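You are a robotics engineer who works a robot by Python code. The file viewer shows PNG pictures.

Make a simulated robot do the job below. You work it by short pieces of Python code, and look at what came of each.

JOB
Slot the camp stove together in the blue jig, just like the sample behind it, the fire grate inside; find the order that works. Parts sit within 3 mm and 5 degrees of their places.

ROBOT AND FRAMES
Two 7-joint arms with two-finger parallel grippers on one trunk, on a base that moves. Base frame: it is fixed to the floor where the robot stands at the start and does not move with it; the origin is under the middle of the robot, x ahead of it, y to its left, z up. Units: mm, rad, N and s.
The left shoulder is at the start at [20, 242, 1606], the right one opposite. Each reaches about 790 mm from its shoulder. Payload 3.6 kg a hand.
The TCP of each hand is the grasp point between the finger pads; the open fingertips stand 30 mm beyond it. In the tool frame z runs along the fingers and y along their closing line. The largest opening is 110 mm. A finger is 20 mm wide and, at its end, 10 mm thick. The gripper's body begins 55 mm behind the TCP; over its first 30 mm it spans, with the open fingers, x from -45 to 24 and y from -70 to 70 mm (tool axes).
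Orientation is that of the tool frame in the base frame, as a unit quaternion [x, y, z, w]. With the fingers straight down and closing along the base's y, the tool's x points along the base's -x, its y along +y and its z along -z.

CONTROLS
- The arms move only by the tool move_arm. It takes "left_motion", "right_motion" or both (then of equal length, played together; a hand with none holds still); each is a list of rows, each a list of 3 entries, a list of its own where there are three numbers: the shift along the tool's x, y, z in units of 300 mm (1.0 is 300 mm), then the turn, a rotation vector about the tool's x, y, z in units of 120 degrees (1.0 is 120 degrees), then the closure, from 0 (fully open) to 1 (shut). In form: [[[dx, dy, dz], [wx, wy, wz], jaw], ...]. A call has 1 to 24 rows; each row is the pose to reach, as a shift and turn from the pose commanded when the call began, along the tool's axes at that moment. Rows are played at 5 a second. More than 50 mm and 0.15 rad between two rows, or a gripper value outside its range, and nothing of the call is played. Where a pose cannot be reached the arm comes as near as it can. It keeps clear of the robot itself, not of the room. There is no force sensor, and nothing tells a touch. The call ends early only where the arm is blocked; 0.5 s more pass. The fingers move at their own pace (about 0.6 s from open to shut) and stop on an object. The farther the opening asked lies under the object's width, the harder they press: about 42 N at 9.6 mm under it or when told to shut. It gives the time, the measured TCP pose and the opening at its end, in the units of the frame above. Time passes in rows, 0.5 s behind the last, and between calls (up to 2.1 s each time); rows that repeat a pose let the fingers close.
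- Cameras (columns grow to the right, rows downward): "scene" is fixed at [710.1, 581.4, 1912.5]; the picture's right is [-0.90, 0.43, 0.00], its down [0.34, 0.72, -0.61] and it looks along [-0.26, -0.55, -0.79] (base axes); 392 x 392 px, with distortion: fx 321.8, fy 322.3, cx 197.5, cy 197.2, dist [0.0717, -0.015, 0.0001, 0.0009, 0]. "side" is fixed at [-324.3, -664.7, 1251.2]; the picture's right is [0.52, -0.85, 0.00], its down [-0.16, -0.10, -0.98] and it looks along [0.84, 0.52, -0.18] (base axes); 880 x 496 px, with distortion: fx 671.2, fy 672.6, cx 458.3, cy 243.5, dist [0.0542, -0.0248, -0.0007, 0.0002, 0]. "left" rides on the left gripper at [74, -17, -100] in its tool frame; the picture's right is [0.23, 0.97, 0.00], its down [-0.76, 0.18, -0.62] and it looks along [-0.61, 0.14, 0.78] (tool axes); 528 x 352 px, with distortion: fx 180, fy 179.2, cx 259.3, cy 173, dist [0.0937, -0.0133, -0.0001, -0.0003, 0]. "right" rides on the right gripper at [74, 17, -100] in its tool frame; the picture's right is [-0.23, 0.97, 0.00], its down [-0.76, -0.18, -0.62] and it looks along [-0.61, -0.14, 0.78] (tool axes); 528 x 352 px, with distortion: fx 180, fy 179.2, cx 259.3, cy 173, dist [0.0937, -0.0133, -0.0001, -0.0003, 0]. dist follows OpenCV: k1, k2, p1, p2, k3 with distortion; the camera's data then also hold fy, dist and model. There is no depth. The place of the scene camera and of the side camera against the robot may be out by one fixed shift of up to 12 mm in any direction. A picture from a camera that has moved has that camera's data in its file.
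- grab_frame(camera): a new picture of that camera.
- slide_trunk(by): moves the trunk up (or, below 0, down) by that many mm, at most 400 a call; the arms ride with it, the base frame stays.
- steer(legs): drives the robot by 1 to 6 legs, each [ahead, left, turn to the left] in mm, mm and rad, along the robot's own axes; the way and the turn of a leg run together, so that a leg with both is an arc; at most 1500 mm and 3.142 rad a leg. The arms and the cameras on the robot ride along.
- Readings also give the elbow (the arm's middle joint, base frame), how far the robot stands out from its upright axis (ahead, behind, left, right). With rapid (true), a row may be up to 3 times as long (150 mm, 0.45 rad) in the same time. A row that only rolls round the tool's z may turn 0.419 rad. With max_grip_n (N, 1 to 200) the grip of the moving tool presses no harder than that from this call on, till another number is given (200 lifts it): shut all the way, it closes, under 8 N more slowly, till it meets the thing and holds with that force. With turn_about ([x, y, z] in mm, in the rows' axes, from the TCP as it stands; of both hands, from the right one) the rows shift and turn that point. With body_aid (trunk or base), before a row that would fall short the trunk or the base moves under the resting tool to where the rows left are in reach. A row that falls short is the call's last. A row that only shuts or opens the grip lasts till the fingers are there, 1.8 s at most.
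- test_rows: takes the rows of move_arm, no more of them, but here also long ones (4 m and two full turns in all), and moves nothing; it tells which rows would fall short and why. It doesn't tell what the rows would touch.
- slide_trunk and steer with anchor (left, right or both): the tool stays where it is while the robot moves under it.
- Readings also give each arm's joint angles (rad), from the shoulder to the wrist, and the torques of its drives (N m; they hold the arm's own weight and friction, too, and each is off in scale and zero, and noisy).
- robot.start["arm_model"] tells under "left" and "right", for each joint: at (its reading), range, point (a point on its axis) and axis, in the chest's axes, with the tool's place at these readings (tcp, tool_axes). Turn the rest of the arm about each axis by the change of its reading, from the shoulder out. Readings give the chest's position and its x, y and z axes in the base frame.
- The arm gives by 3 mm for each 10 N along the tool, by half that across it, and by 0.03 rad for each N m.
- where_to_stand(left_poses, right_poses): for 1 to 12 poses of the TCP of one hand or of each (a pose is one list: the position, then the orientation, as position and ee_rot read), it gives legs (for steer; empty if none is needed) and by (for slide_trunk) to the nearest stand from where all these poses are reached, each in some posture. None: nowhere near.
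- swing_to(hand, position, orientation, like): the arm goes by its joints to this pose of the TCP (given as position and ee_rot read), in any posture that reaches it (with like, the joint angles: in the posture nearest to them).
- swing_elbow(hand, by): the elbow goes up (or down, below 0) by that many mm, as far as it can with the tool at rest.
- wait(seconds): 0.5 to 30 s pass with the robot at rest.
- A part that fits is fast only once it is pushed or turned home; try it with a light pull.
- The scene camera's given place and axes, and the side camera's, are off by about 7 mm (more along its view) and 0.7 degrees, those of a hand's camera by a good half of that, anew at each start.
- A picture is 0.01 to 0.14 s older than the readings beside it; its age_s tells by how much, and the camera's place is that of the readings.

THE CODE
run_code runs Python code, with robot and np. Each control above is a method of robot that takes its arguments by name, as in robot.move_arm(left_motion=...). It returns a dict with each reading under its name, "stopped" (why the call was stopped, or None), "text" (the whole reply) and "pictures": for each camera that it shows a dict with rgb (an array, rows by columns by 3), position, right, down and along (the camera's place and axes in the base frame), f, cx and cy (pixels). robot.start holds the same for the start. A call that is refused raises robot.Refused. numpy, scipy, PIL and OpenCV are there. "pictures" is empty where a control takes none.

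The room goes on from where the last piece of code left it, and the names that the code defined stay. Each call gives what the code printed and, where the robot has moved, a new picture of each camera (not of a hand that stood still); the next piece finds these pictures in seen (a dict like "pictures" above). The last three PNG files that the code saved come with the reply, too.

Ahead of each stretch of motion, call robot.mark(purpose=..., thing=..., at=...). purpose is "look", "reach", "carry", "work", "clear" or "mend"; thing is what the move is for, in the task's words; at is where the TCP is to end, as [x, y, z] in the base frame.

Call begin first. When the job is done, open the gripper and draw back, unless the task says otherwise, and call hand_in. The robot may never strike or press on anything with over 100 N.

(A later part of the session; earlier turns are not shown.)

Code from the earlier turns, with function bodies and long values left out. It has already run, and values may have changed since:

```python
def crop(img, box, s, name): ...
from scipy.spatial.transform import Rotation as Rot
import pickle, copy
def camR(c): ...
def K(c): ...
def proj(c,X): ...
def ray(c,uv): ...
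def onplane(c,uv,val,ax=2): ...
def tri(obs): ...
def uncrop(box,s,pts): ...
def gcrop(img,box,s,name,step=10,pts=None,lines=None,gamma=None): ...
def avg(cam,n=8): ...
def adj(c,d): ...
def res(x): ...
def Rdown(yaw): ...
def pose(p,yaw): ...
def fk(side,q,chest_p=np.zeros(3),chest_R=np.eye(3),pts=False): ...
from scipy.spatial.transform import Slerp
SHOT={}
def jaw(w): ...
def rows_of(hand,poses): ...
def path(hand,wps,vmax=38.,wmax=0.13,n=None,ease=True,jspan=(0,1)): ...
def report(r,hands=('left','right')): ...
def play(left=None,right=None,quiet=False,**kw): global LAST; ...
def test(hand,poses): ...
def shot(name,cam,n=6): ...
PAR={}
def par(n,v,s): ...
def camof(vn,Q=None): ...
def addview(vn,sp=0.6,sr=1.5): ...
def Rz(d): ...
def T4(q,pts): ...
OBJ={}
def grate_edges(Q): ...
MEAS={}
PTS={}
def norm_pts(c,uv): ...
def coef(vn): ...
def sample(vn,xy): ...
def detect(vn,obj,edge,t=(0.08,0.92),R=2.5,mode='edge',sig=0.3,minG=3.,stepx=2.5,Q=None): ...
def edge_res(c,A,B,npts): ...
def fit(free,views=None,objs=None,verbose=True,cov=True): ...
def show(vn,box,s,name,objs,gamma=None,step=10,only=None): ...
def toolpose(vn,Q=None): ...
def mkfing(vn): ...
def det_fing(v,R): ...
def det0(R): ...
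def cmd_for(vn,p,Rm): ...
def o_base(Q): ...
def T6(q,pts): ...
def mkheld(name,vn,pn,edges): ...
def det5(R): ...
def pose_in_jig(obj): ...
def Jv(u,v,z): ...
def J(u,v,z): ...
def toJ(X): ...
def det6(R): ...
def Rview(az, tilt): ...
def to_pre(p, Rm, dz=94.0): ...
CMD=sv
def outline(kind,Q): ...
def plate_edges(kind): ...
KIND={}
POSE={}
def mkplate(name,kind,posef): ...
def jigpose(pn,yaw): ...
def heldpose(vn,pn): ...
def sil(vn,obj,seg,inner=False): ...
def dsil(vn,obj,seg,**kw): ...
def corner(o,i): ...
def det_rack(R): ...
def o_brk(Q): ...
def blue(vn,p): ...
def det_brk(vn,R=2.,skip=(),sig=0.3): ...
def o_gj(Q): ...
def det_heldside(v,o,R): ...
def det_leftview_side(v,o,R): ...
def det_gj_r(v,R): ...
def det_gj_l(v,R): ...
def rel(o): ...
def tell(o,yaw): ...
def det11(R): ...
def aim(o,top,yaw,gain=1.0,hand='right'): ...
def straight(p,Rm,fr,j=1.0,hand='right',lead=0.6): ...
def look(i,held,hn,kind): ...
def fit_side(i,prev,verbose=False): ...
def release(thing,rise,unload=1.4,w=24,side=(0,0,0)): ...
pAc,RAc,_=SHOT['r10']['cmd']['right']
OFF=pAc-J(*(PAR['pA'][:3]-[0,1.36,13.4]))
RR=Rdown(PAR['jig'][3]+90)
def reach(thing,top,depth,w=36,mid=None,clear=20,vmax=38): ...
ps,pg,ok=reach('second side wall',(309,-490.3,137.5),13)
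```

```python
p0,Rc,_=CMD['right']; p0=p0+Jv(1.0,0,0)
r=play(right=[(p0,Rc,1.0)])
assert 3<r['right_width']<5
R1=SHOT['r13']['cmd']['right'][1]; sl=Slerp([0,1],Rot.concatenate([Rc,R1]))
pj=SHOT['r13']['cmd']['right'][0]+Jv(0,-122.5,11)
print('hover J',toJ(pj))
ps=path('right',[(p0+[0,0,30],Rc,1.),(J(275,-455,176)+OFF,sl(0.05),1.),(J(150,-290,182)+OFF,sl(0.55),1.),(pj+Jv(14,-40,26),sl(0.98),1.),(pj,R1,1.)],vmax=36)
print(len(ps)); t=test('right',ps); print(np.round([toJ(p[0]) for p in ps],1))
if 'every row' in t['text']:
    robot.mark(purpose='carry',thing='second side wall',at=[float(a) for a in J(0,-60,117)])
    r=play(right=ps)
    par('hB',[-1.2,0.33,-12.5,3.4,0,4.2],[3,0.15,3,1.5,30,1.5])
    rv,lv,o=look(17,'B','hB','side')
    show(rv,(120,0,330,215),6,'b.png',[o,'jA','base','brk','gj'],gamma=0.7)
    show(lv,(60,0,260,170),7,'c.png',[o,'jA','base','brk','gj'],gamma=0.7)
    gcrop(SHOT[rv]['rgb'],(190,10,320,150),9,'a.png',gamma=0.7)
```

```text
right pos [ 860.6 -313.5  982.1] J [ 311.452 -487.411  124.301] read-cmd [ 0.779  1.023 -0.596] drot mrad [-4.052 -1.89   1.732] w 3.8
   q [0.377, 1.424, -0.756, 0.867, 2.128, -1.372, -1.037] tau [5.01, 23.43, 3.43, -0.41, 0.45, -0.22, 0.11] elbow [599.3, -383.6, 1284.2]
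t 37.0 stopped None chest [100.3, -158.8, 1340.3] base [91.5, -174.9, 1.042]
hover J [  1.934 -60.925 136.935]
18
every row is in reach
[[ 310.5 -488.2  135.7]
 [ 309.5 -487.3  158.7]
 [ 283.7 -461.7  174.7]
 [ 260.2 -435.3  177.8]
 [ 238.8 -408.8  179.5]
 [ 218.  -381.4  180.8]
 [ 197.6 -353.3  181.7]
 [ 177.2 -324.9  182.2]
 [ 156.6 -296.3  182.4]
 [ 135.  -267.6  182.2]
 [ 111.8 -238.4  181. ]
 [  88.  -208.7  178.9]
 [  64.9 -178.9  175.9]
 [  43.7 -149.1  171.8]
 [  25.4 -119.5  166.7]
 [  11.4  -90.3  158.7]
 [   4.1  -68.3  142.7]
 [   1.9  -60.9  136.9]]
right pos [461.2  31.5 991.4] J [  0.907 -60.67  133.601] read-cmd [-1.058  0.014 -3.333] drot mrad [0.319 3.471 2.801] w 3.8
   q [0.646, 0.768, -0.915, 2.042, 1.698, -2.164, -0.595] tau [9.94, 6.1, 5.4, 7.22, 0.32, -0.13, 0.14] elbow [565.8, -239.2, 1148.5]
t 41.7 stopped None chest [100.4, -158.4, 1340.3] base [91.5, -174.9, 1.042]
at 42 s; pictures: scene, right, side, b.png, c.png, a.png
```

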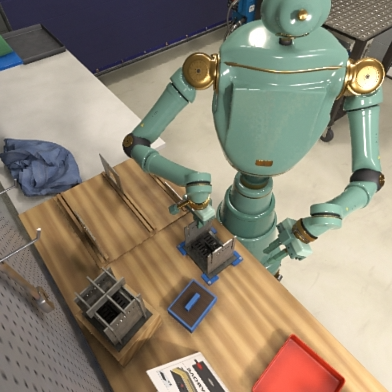

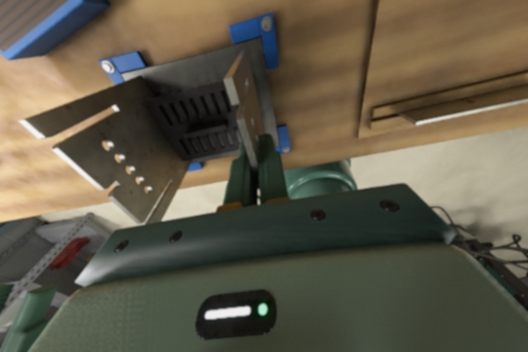

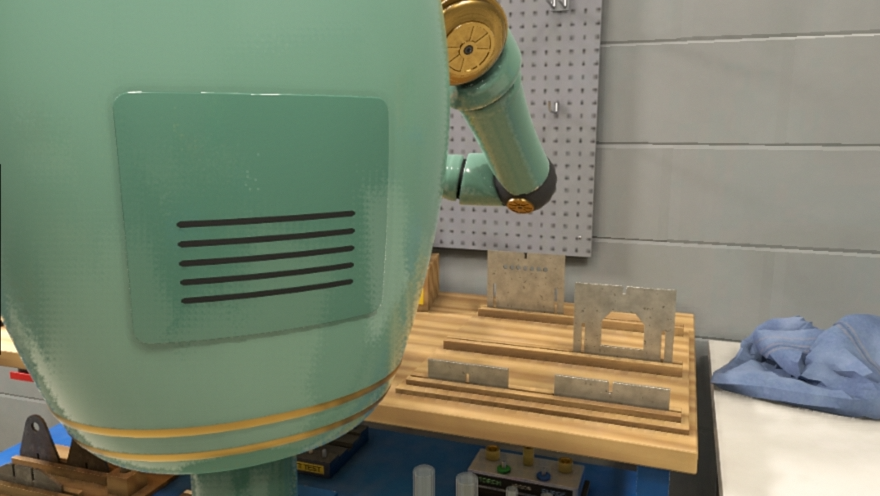

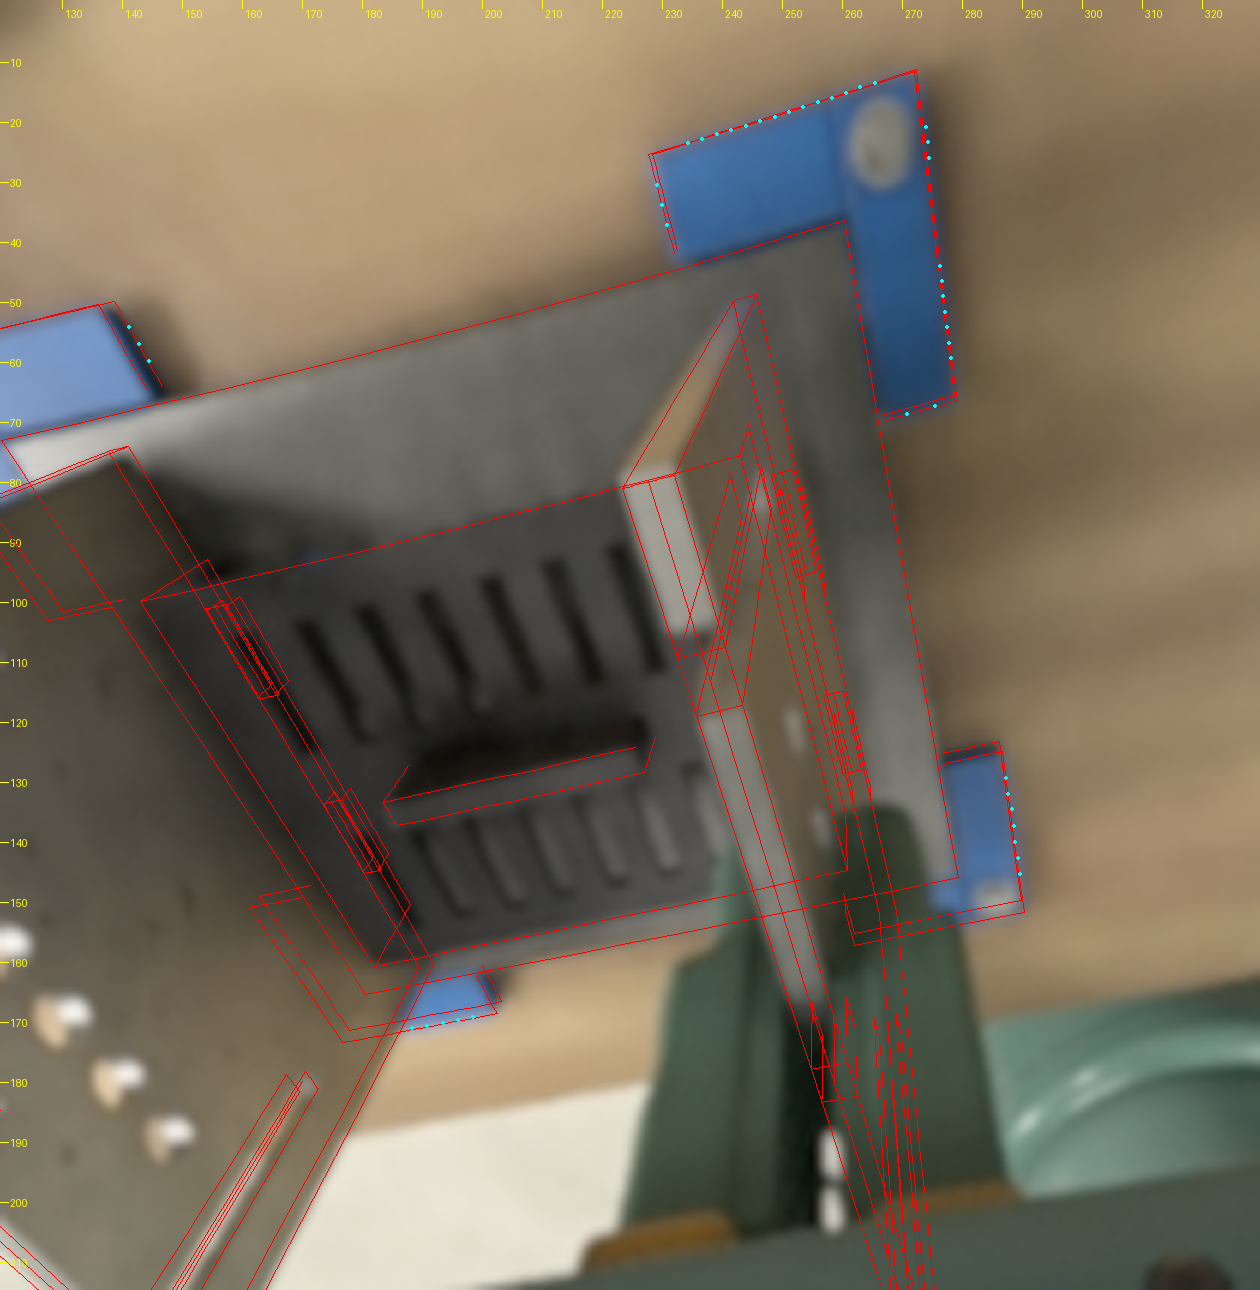

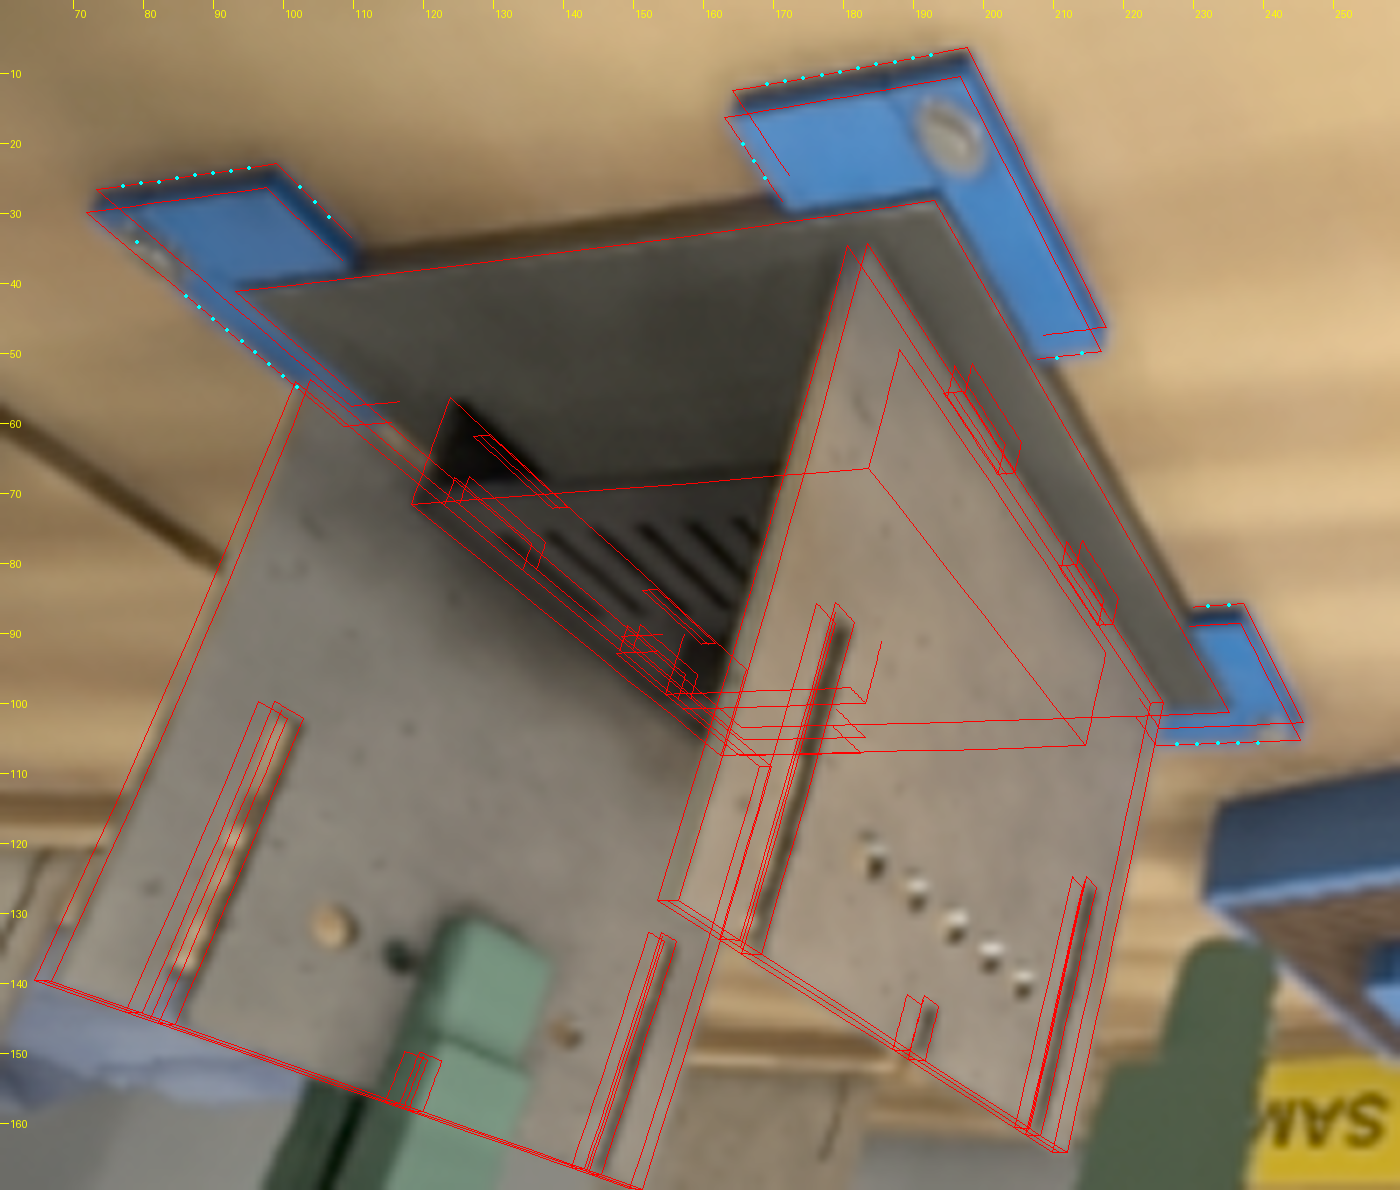

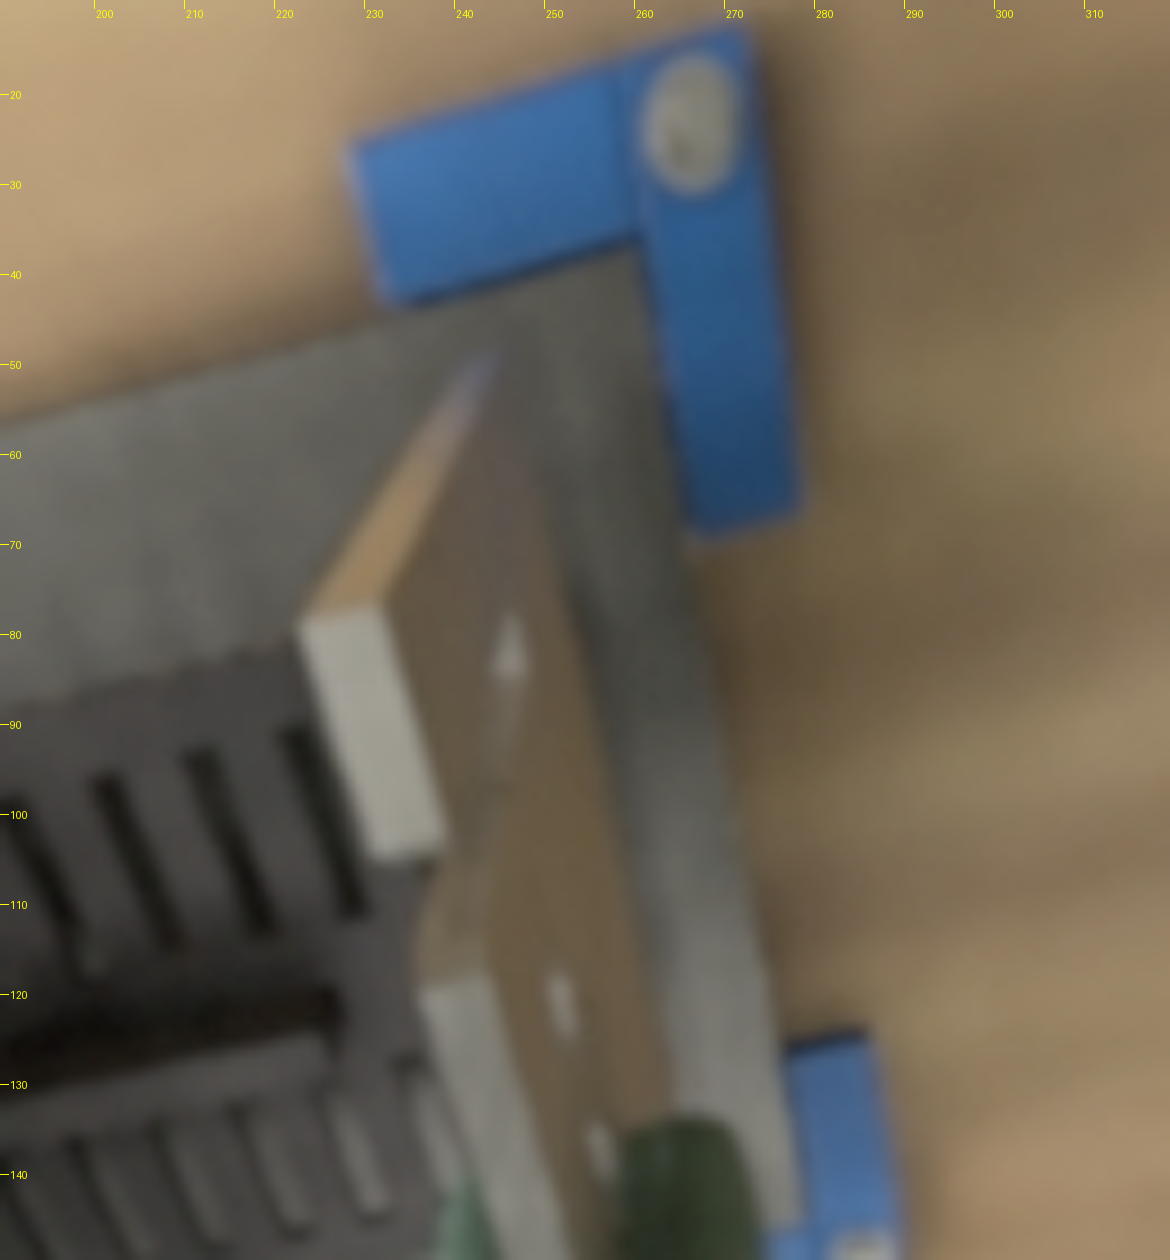

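```python
def boxes_for(vn,objs,rv):
    B=[]
    for o in objs:
        p,Rm=POSE[o](PAR); L,H=PAR['d_'+KIND[o]][:2]; B.append((o,p,Rm,np.array([-L,-2,-H]),np.array([L,2,0.])))
    p,Rm=jigpose('gj',-90)(PAR); B.append(('gj',p,Rm,np.array([-56,-41,-28.]),np.array([56,41,0.]))); B.append(('gj',p,Rm,np.array([-25,-3,0.]),np.array([25,3,16.])))
    for v in {rv,vn}:
        p,Rt=toolpose(v); w=SHOT[v]['read'][SHOT[v]['cam']+'_width']/2
        for sg in (-1,1):
            for (y1,z0,z1) in ((10.5,0,31),(16,-55,8)):
                ys=sorted([sg*(w+0.3),sg*(w+y1)]); B.append(('hand',p,Rt,np.array([-10.5,ys[0],z0]),np.array([10.5,ys[1],z1])))
        B.append(('hand',p,Rt,np.array([-45,-72,-150.]),np.array([25,72,-53.])))
        if v!=vn: B.append(('hand',p,Rt,np.array([50,-10,-135.]),np.array([105,45,-80.])))
    return B
def hidden(vn,X,B,own,px=2.0):
    C=camof(vn)['position']; h=np.zeros(len(X),bool)
    for o,p,Rm,lo,hi in B:
        if o==own: continue
        m=px*np.linalg.norm(p+Rm@np.clip((C-p)@Rm,lo,hi)-C)/190
        a=(C-p)@Rm; d=(X-C)@Rm; d[np.abs(d)<1e-9]=1e-9
        t1=(lo-m-a)/d; t2=(hi+m-a)/d; tn=np.minimum(t1,t2).max(1); tf=np.maximum(t1,t2).min(1)
        h|=(tn<tf)&(tn<1)&(tf>0)
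    return h
def vranges(vn,o,e,B,base,minpx=3):
    A,Bp=OBJ[o](PAR)[e]; out=[]; c=camof(vn)
    for a,b in base:
        t=np.linspace(a,b,80); X=A+np.outer(t,Bp-A); ok=~hidden(vn,X,B,o); i=0
        while i<80:
            if ok[i]:
                j=i
                while j<79 and ok[j+1]: j+=1
                if np.linalg.norm(np.diff(proj(c,X[[i,j]]),axis=0))>=minpx: out.append((t[i],t[j]))
                i=j+1
            else: i+=1
    return out
SOLID={('side','top'):[(0.015,0.085),(0.17,0.455),(0.545,0.83),(0.915,0.985)],('side','bot'):[(0.02,0.22),(0.42,0.58),(0.78,0.98)],
       ('front','top'):[(0.02,0.46),(0.54,0.98)],('front','bot'):[(0.012,0.065),(0.135,0.865),(0.935,0.988)],
       ('long','top'):[(0.02,0.46),(0.54,0.98)],('long','bot'):[(0.02,0.98)],('short','top'):[(0.02,0.98)],('short','bot'):[(0.02,0.45),(0.55,0.98)]}
def auto(vn,o,B,R=1.5,segs=('top','bot','endN','endF'),minG=4.,sig=0.3):
    for k in [k for k in MEAS if k[0]==vn and k[1]==o]: MEAS.pop(k)
    c=camof(vn); O=OBJ[o](PAR)
    for s_ in segs:
        base=SOLID.get((KIND[o],s_),[(0.05,0.95)] if KIND[o] in('side','front') else [(0.15,0.85)]); e=sil(vn,o,s_); ei=sil(vn,o,s_,True); es=[(e,sig)]
        if ei!=e:
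            X=O[e].mean(0); pa=proj(c,[X,X+0.01*(O[e][1]-O[e][0])]); pb=proj(c,O[ei].mean(0))[0]; t=pa[1]-pa[0]; w=abs(t[0]*(pb-pa[0])[1]-t[1]*(pb-pa[0])[0])/np.linalg.norm(t)
            es=[(e,sig),(ei,sig)] if w>2.6 else [(e,sig*(2 if w>0.6 else 1))]
        for e,sg in es:
            rg=vranges(vn,o,e,B,base)
            if rg: detect(vn,o,e,t=rg,R=R,sig=sg,minG=minG)
def auto_ref(vn,B,R=1.5):
    C=toJ(camof(vn)['position'])
    for e,ok in (('N',C[0]>-66),('F',C[0]<66),('R',C[1]>-81),('L',C[1]<81)):
        MEAS.pop((vn,'base',e),None)
        if ok:
            rg=vranges(vn,'base',e,B,[(0.27,0.73)])
            if rg: detect(vn,'base',e,t=rg,R=R,sig=0.7,minG=5)
def solve(i,held,standing,free,prev=(),Rs=(2.0,1.3),verbose=False,hsegs=('top','bot','endN','endF')):
    rv,lv='r%d'%i,'l%d'%i; objs=list(standing)+([held+str(i)] if held else [])
    vs=[rv,lv]+['%s%d'%(a,k) for k in prev for a in 'rl']
    for R in Rs:
        for v in (rv,lv):
            B=boxes_for(v,objs,rv); det_brk(v,1.5); auto_ref(v,B,R)
            for o in objs: auto(v,o,B,R,segs=hsegs if o not in standing else ('top','bot','endN','endF'))
        if held:
            detect(rv,held+str(i),'xtN',t=(0.3,0.7),R=R)
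        fit(['v_'+v for v in vs]+list(free),views=vs,verbose=verbose and R==Rs[-1])
    return rv,lv,objs
PAR['hB'][0]=-0.5; PAR['hB'][2]=-13.3
solve(15,None,['jA'],['jA'])
rv,lv,objs=solve(17,'B',['jA'],['hB','jA'],prev=[15],verbose=True)
tell('jA',180); tell('B17',180)
show(rv,(0,0,330,230),4.5,'b.png',objs+['base','brk'],gamma=0.7,only=True)
show(lv,(60,0,260,175),7,'c.png',objs+['base','brk'],gamma=0.7,only=True)
```

```text
v_r17 [ 0.29  0.22 -2.56 -3.4   4.04 -0.27] +- [0.44 0.45 0.23 1.63 1.53 1.21]
v_l17 [ 0.17  0.34 -1.91  1.3  -0.08 -1.16] +- [0.51 0.69 0.46 1.83 1.44 1.26]
v_r15 [-0.1  -1.18 -1.7   1.76  1.45 -2.47] +- [0.51 0.48 0.37 1.75 1.51 1.24]
v_l15 [-0.14 -0.44 -1.55 -0.33 -0.64 -1.38] +- [0.54 0.69 0.51 1.82 1.59 1.24]
hB [ -0.52   0.23 -11.73   3.02  -2.78   4.24] +- [0.08 0.08 0.33 1.02 1.98 1.28]
jA [ -0.05  60.41 129.85   0.73   0.96   2.23] +- [0.18 0.25 0.17 1.89 1.47 1.48]
l15 brk.NRub:0.02/0.08(8) brk.NRvt:0.07/0.38(11) brk.NReut:0.06/0.03(2) brk.NRevb:-0.03/0.03(3) brk.NLub:-0.09/0.04(10) brk.NLeut:0.12/0.12(2) brk.NLevt:0.03/0.02(3) brk.FLut:0.04/0.29(6) brk.FLeub:0.02/0.04(2) jA.top+:-0.02/0.66(19) jA.bot-:-0.21/0.08(19) jA.endN-:0.08/0.14(17) jA.endF+:-0.12/0.15(36) jA.endF-:0.06/0.09(36) 
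l17 brk.NRub:0.12/0.06(8) brk.NRvt:0.01/0.39(10) brk.NRevb:-0.09/0.06(3) brk.NLub:-0.10/0.05(10) brk.NLeut:0.09/0.11(2) brk.NLevt:-0.04/0.04(3) brk.FLut:0.08/0.09(5) brk.FLeub:0.09/0.03(2) jA.top+:0.72/0.62(17) jA.bot-:-0.13/0.07(19) jA.endN-:0.14/0.20(18) jA.endF+:-0.08/0.07(31) jA.endF-:0.08/0.08(36) B17.top+:0.09/0.43(15) B17.bot-:0.00/0.10(6) B17.endN-:-0.08/0.21(13) B17.endF+:0.02/0.16(27) 
r15 brk.NRut:0.16/0.06(7) brk.NRvt:0.05/0.08(8) brk.NLvt:-0.02/0.10(6) brk.FRvt:-0.03/0.05(10) brk.FReut:-0.02/0.03(3) brk.FLut:-0.04/0.27(11) brk.FLvt:0.22/0.31(11) brk.FLeut:-0.05/0.08(2) base.N:0.59/0.14(15) base.R:0.29/0.35(16) jA.top-:0.22/0.39(33) jA.top+:-0.24/0.21(38) jA.bot+:-0.08/0.20(5) jA.endN-:-1.08/0.00(1) jA.endN+:0.28/0.25(7) jA.endF+:-0.22/0.27(19) 
r17 brk.NRvt:-0.12/0.08(7) brk.NLut:0.12/0.07(5) brk.FRut:0.05/0.09(14) brk.FRvt:-0.04/0.23(10) brk.FReut:0.02/0.00(2) brk.FRevt:-0.05/0.01(3) brk.FLut:0.32/0.59(3) brk.FLvt:-0.25/0.12(5) brk.FLevb:-0.02/0.03(3) base.N:-0.13/0.18(9) base.R:0.09/0.07(7) jA.top-:0.18/0.22(45) jA.top+:-0.30/0.15(43) jA.bot+:0.09/0.30(2) jA.endN-:0.51/0.11(46) jA.endF+:-0.23/0.14(21) B17.top-:0.35/0.23(27) B17.top+:-0.14/0.12(27) B17.bot+:-0.09/0.22(7) B17.endN-:-0.11/0.07(13) B17.endN+:0.19/0.09(11) B17.xtN:-0.09/0.14(2) 
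jA top [ -0.05  60.41 129.85] bottom [-0.18 60.51 -0.29] rot mrad (u,v,z) [0.7 1.  2.2]
B17 top [  1.31 -61.93 147.38] bottom [  0.34 -61.8   17.24] rot mrad (u,v,z) [1.1 7.4 2.2]
at 42 s; pictures: b.png, c.png
```

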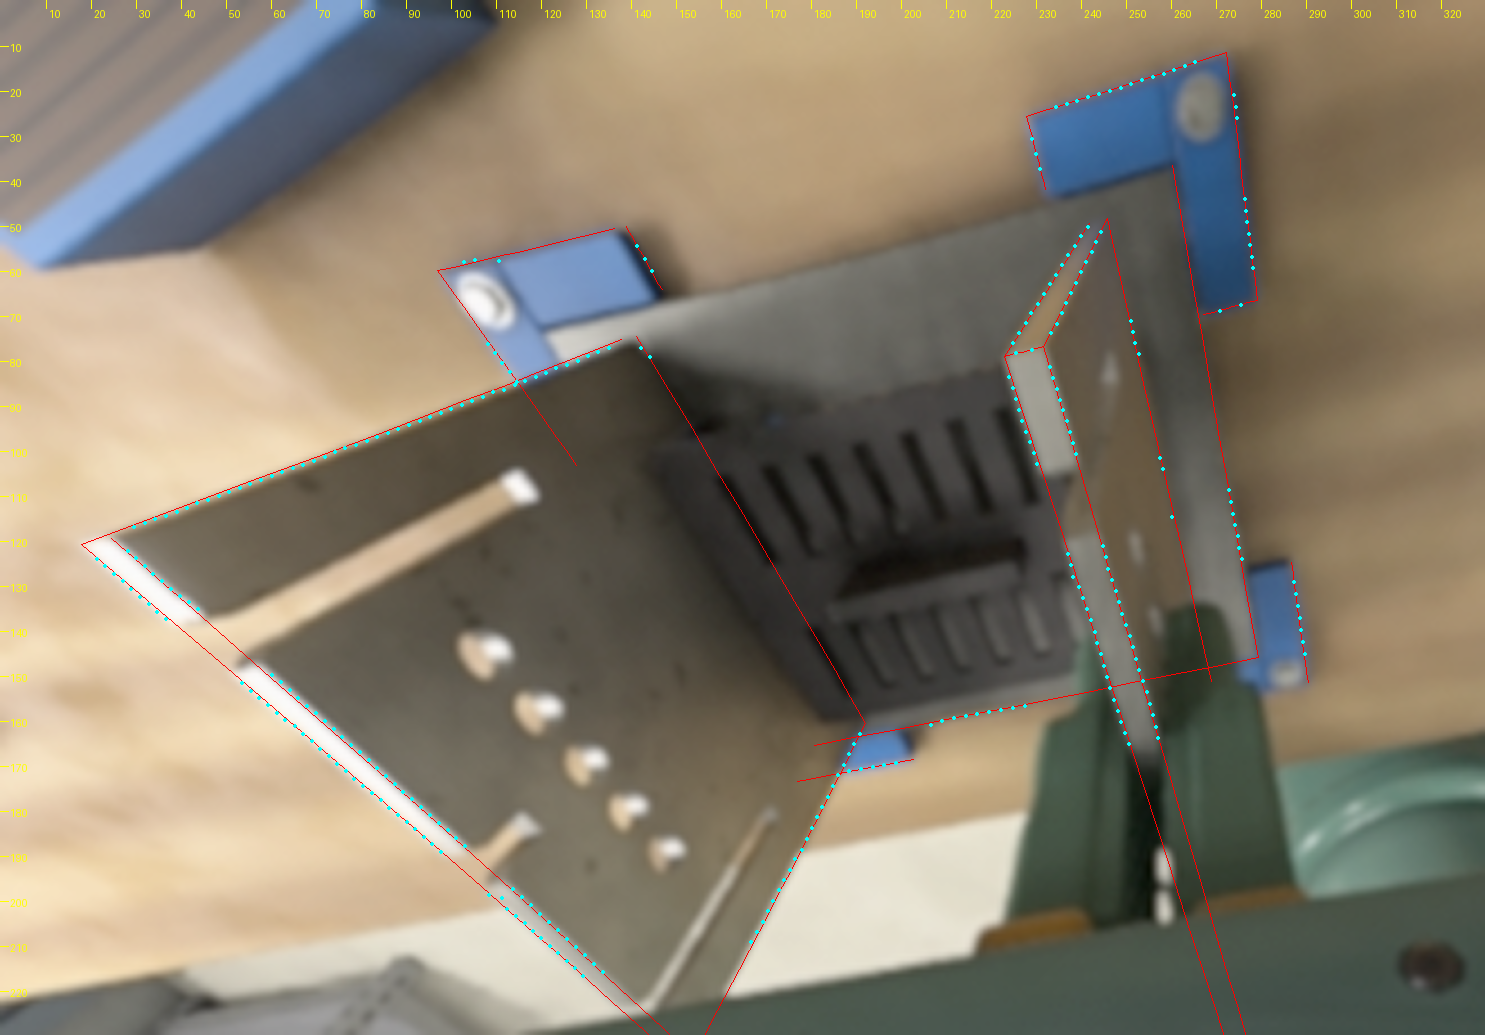

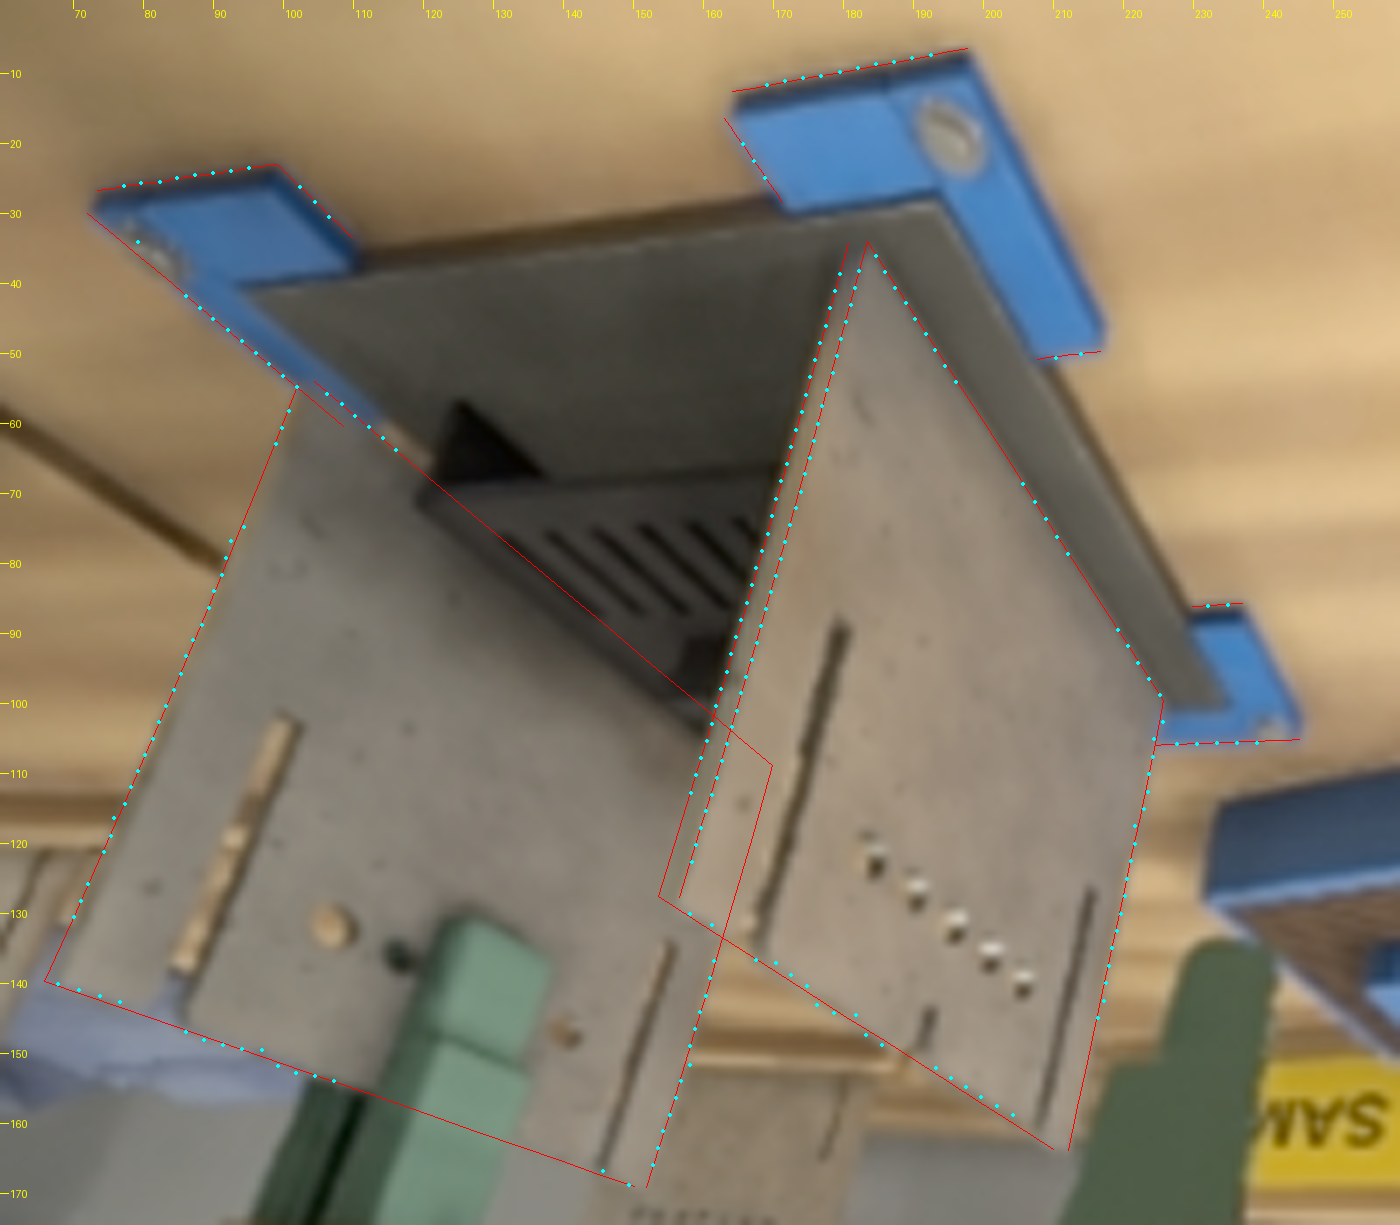

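```python
p,Rm=aim('B17',(-0.1,-59.85,130+7.5+1.6),180)
print('cmd change J',(p-CMD['right'][0])@Rz(PAR['jig'][3]))
r=play(right=straight(p,Rm,[0.55,1.0]))
look(18,'B','hB','side'); rv,lv,objs=solve(18,'B',['jA'],['hB','jA'],prev=[15,17])
tell('jA',180); tell('B18',180); print(PAR['hB'])
gcrop(SHOT[rv]['rgb'],(190,10,320,150),7,'a.png',gamma=0.7)
```

```text
cmd change J [-1.333  2.071 -8.277]
right pos [460.2  33.5 983.5] J [  0.388 -58.495 125.701] read-cmd [-0.29   0.3   -2.956] drot mrad [-7.371  2.091  2.945] w 3.8
   q [0.635, 0.752, -0.923, 2.021, 1.665, -2.155, -0.607] tau [9.88, 4.87, 5.41, 7.28, 0.32, -0.17, 0.17] elbow [560.5, -236.3, 1144.7]
t 42.5 stopped None chest [100.5, -158.4, 1340.3] base [91.5, -174.9, 1.042]
jA top [ -0.1   60.38 129.79] bottom [-0.26 60.53 -0.35] rot mrad (u,v,z) [1.2 1.2 2.3]
B18 top [  0.44 -59.83 138.85] bottom [  0.32 -60.55   8.72] rot mrad (u,v,z) [-5.5  0.9  3. ]
[ -0.53    0.216 -11.63    2.239  -2.419   4.049]
at 43 s; pictures: scene, right, side, a.png
```

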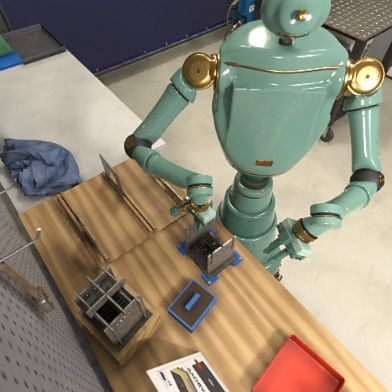

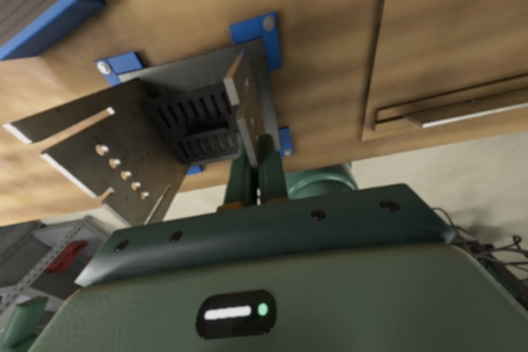

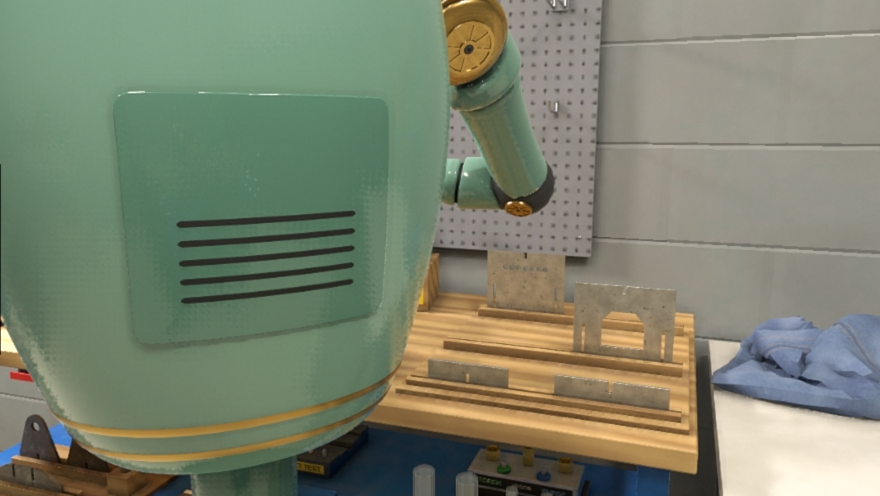

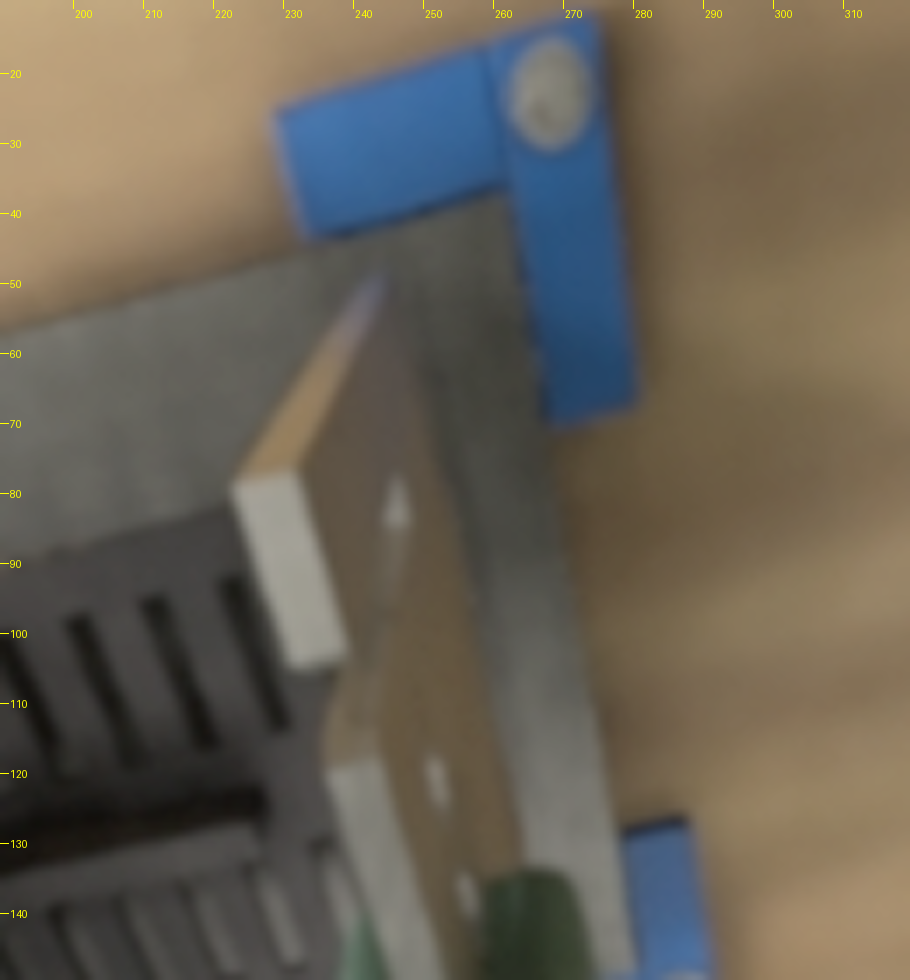

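```python
p,Rm=aim('B18',(-0.1,-59.85,138.85),180)
print('cmd change J',(p-CMD['right'][0])@Rz(PAR['jig'][3]))
robot.mark(purpose='work',thing='second side wall',at=[float(a) for a in p+[0,0,-8.8]])
r=play(right=[(p+[0,0,-z],Rm,1.0) for z in (0.2,1.3,3.2,6.2,8.8,10.6)])
look(19,'B','hB','side'); rv,lv,objs=solve(19,'B',['jA'],['hB','jA'],prev=[15,17,18])
tell('jA',180); tell('B19',180); print(PAR['hB'])
gcrop(SHOT[rv]['rgb'],(190,10,320,150),7,'a.png',gamma=0.7)
show(lv,(60,0,260,175),6,'c.png',objs+['base','brk'],gamma=0.7,only=True)
```

```text
cmd change J [-0.525  0.038  0.001]
right pos [459.5  31.8 976.5] J [ -0.68  -59.992 118.701] read-cmd [-0.47  -1.317  0.642] drot mrad [-4.736  0.656  8.01 ] w 3.8
   q [0.611, 0.747, -0.918, 2.012, 1.625, -2.128, -0.634] tau [8.9, 5.53, 4.28, 6.41, 0.37, -0.18, 0.16] elbow [558.4, -241.1, 1141.4]
t 43.8 stopped None chest [100.4, -158.4, 1340.4] base [91.5, -174.9, 1.042]
jA top [  0.08  60.27 129.94] bottom [-0.09 60.73 -0.2 ] rot mrad (u,v,z) [3.6 1.3 0.9]
B19 top [ -0.97 -60.19 130.62] bottom [ -0.47 -59.79   0.48] rot mrad (u,v,z) [ 3.  -3.8  4.5]
[ -0.518   0.233 -11.772   2.879  -3.147   3.873]
at 44 s; pictures: scene, right, side, a.png, c.png
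```

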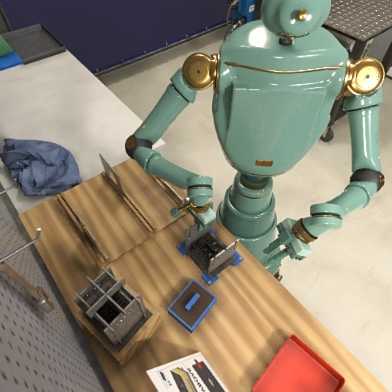

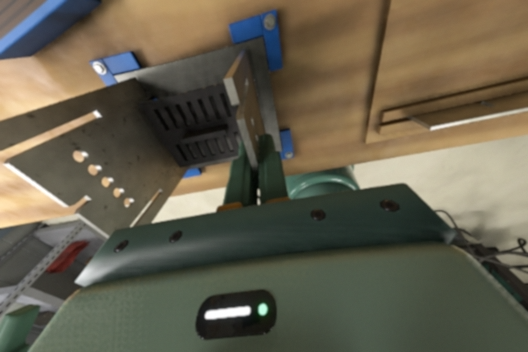

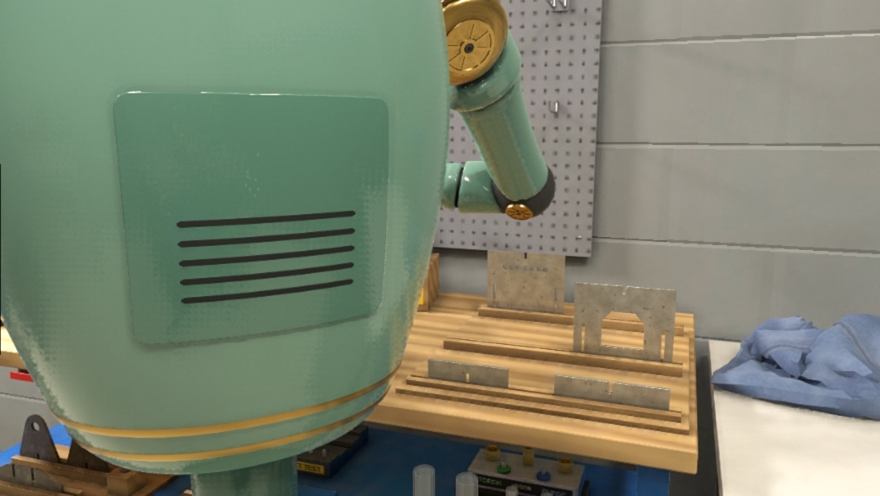

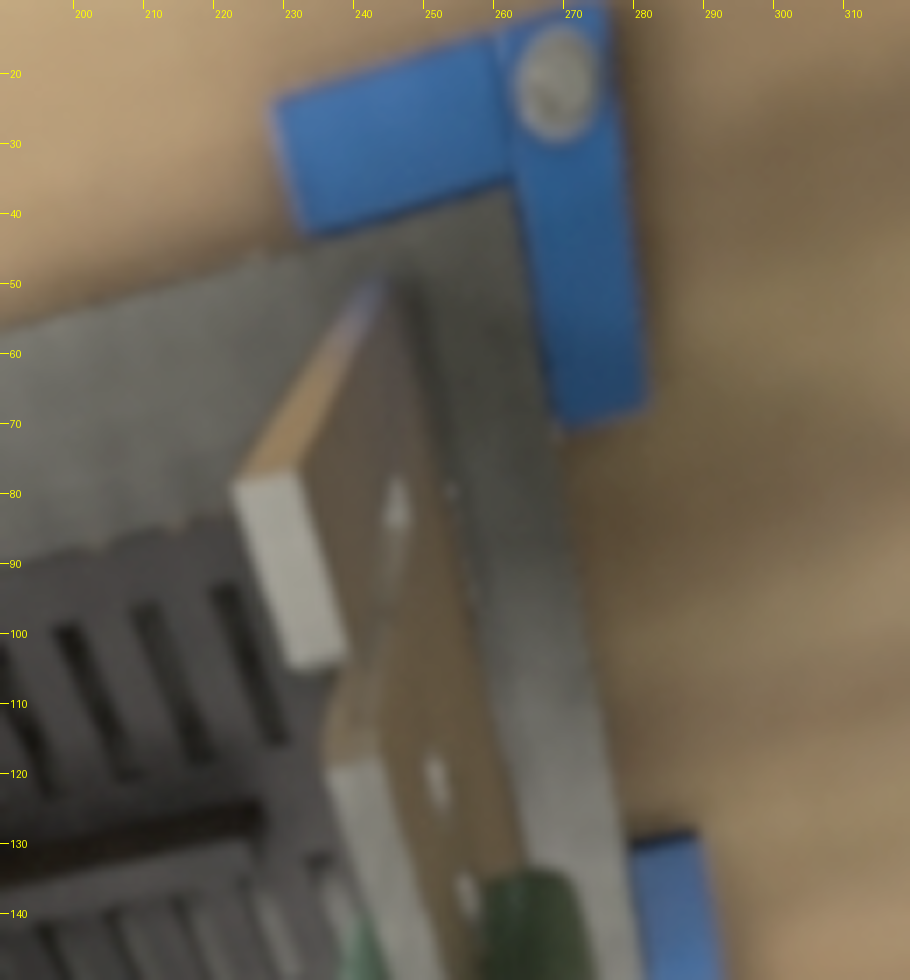

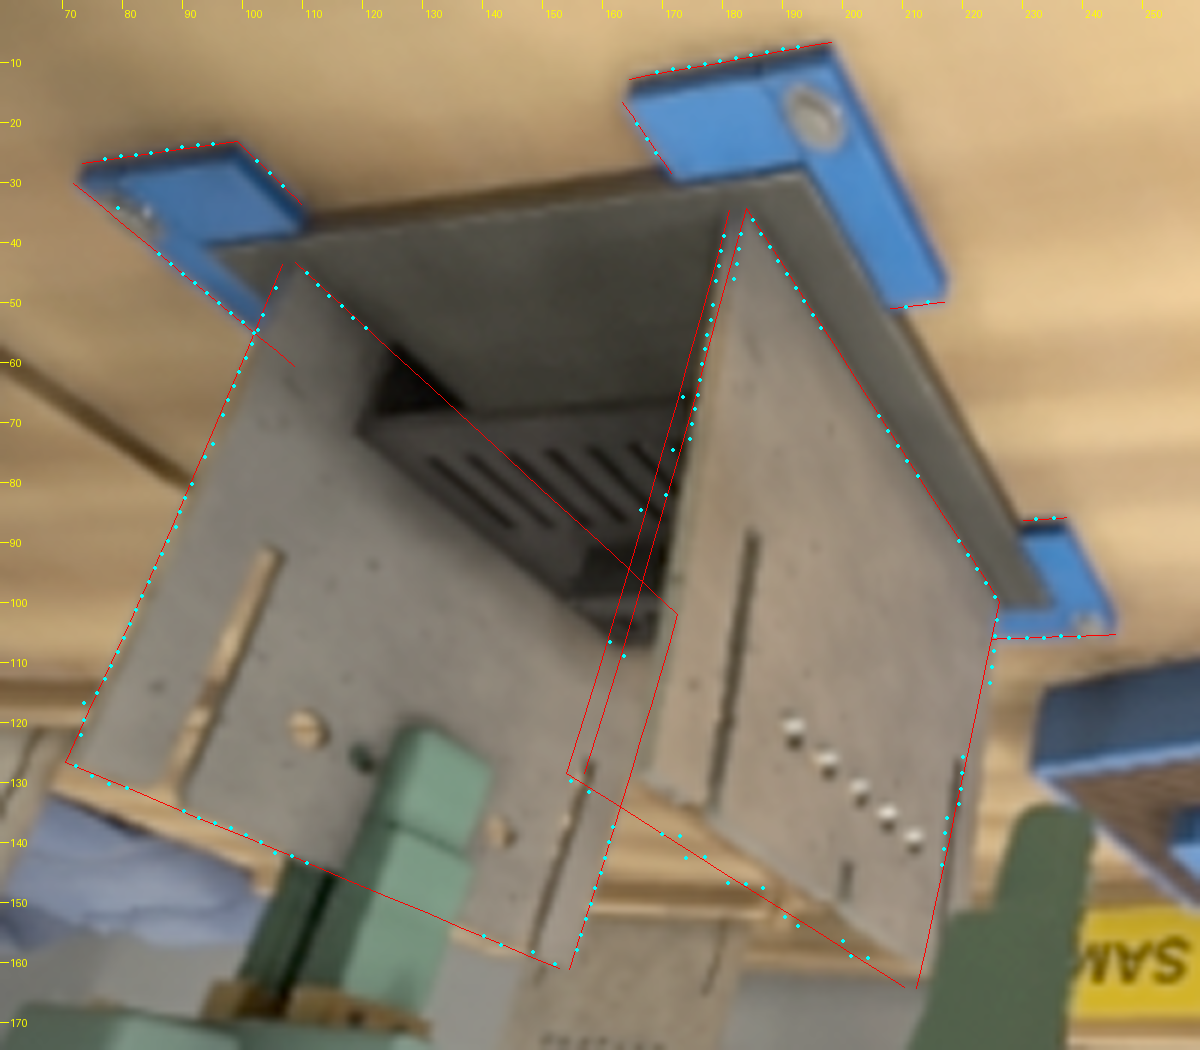

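```python
for v in ('r19','l19'):
    for k in [k for k in MEAS if k[0]==v and k[1]=='jA']: MEAS.pop(k)
par('jA2',[0,74,129.5,-105,0,0],[1,5,1.5,40,4,8]); mkplate('jA2','side',jigpose('jA2',180))
PTS[('l19','jA2','+')]=(corner('jA2',1),np.array([166.5,128.5]),1.0)
fit(['jA2'],views=['l19'],objs=['jA2'],verbose=False); PTS.pop(('l19','jA2','+'))
rv,lv,objs=solve(19,'B',['jA2'],['jA2'],Rs=(3.5,2,1.3),verbose=True)
tell('jA2',180); tell('B19',180)
show(rv,(0,0,330,240),4.5,'b.png',objs+['base','brk'],gamma=0.7,only=True)
show(lv,(60,0,260,175),6,'c.png',objs+['base','brk'],gamma=0.7,only=True)
```

```text
v_r19 [-0.32 -0.44 -1.97 -2.53 -0.02 -0.76] +- [0.41 0.47 0.19 1.8  1.43 1.15]
v_l19 [-0.09 -0.69 -1.36  0.   -0.26 -1.43] +- [0.56 0.7  0.49 1.88 1.47 1.35]
jA2 [  -0.17   74.6   129.27 -105.01    3.06   -3.57] +- [0.25 0.36 0.24 3.04 2.33 2.56]
l19 brk.NRub:0.11/0.06(8) brk.NRvt:0.08/0.39(10) brk.NRevb:0.02/0.04(3) brk.NLub:-0.15/0.05(10) brk.NLeut:-0.02/0.15(2) brk.NLevt:0.03/0.02(3) brk.FLut:0.01/0.10(5) brk.FLeub:-0.06/0.06(2) jA2.top+:-0.09/0.20(18) jA2.bot-:-0.31/0.09(19) jA2.endN-:0.15/0.25(17) jA2.endF+:-0.07/0.11(33) jA2.endF-:0.13/0.09(35) B19.top+:0.21/0.33(17) B19.bot-:-0.04/0.09(6) B19.endN-:-0.04/0.13(11) B19.endF+:0.09/0.19(29) 
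r19 brk.NRut:0.29/0.38(2) brk.NRvt:-0.24/0.11(7) brk.NLut:0.08/0.08(6) brk.FRut:0.04/0.10(15) brk.FRvt:0.00/0.11(11) brk.FReut:0.04/0.11(3) brk.FRevt:-0.31/0.32(3) brk.FLut:0.15/0.09(4) brk.FLvt:-0.11/0.15(5) brk.FLevb:-0.02/0.00(3) base.N:-0.13/0.08(9) base.R:0.07/0.15(10) jA2.top-:0.21/0.11(34) jA2.top+:-0.31/0.05(34) jA2.bot+:0.23/0.33(3) jA2.endN-:0.16/0.11(52) jA2.endF+:-0.22/0.13(21) B19.top-:0.31/0.12(27) B19.top+:-0.17/0.11(27) B19.bot+:0.37/0.51(16) B19.endN-:-0.10/0.06(13) B19.endN+:0.23/0.16(12) B19.xtN:-0.05/0.10(2) 
jA2 top [ -0.17  74.6  129.27] bottom [-0.6  60.96 -0.15] rot mrad (u,v,z) [-105.     3.1   -3.6]
B19 top [ -0.58 -60.17 130.75] bottom [ -0.44 -59.65   0.61] rot mrad (u,v,z) [ 3.9 -1.1  3.3]
at 44 s; pictures: b.png, c.png
```

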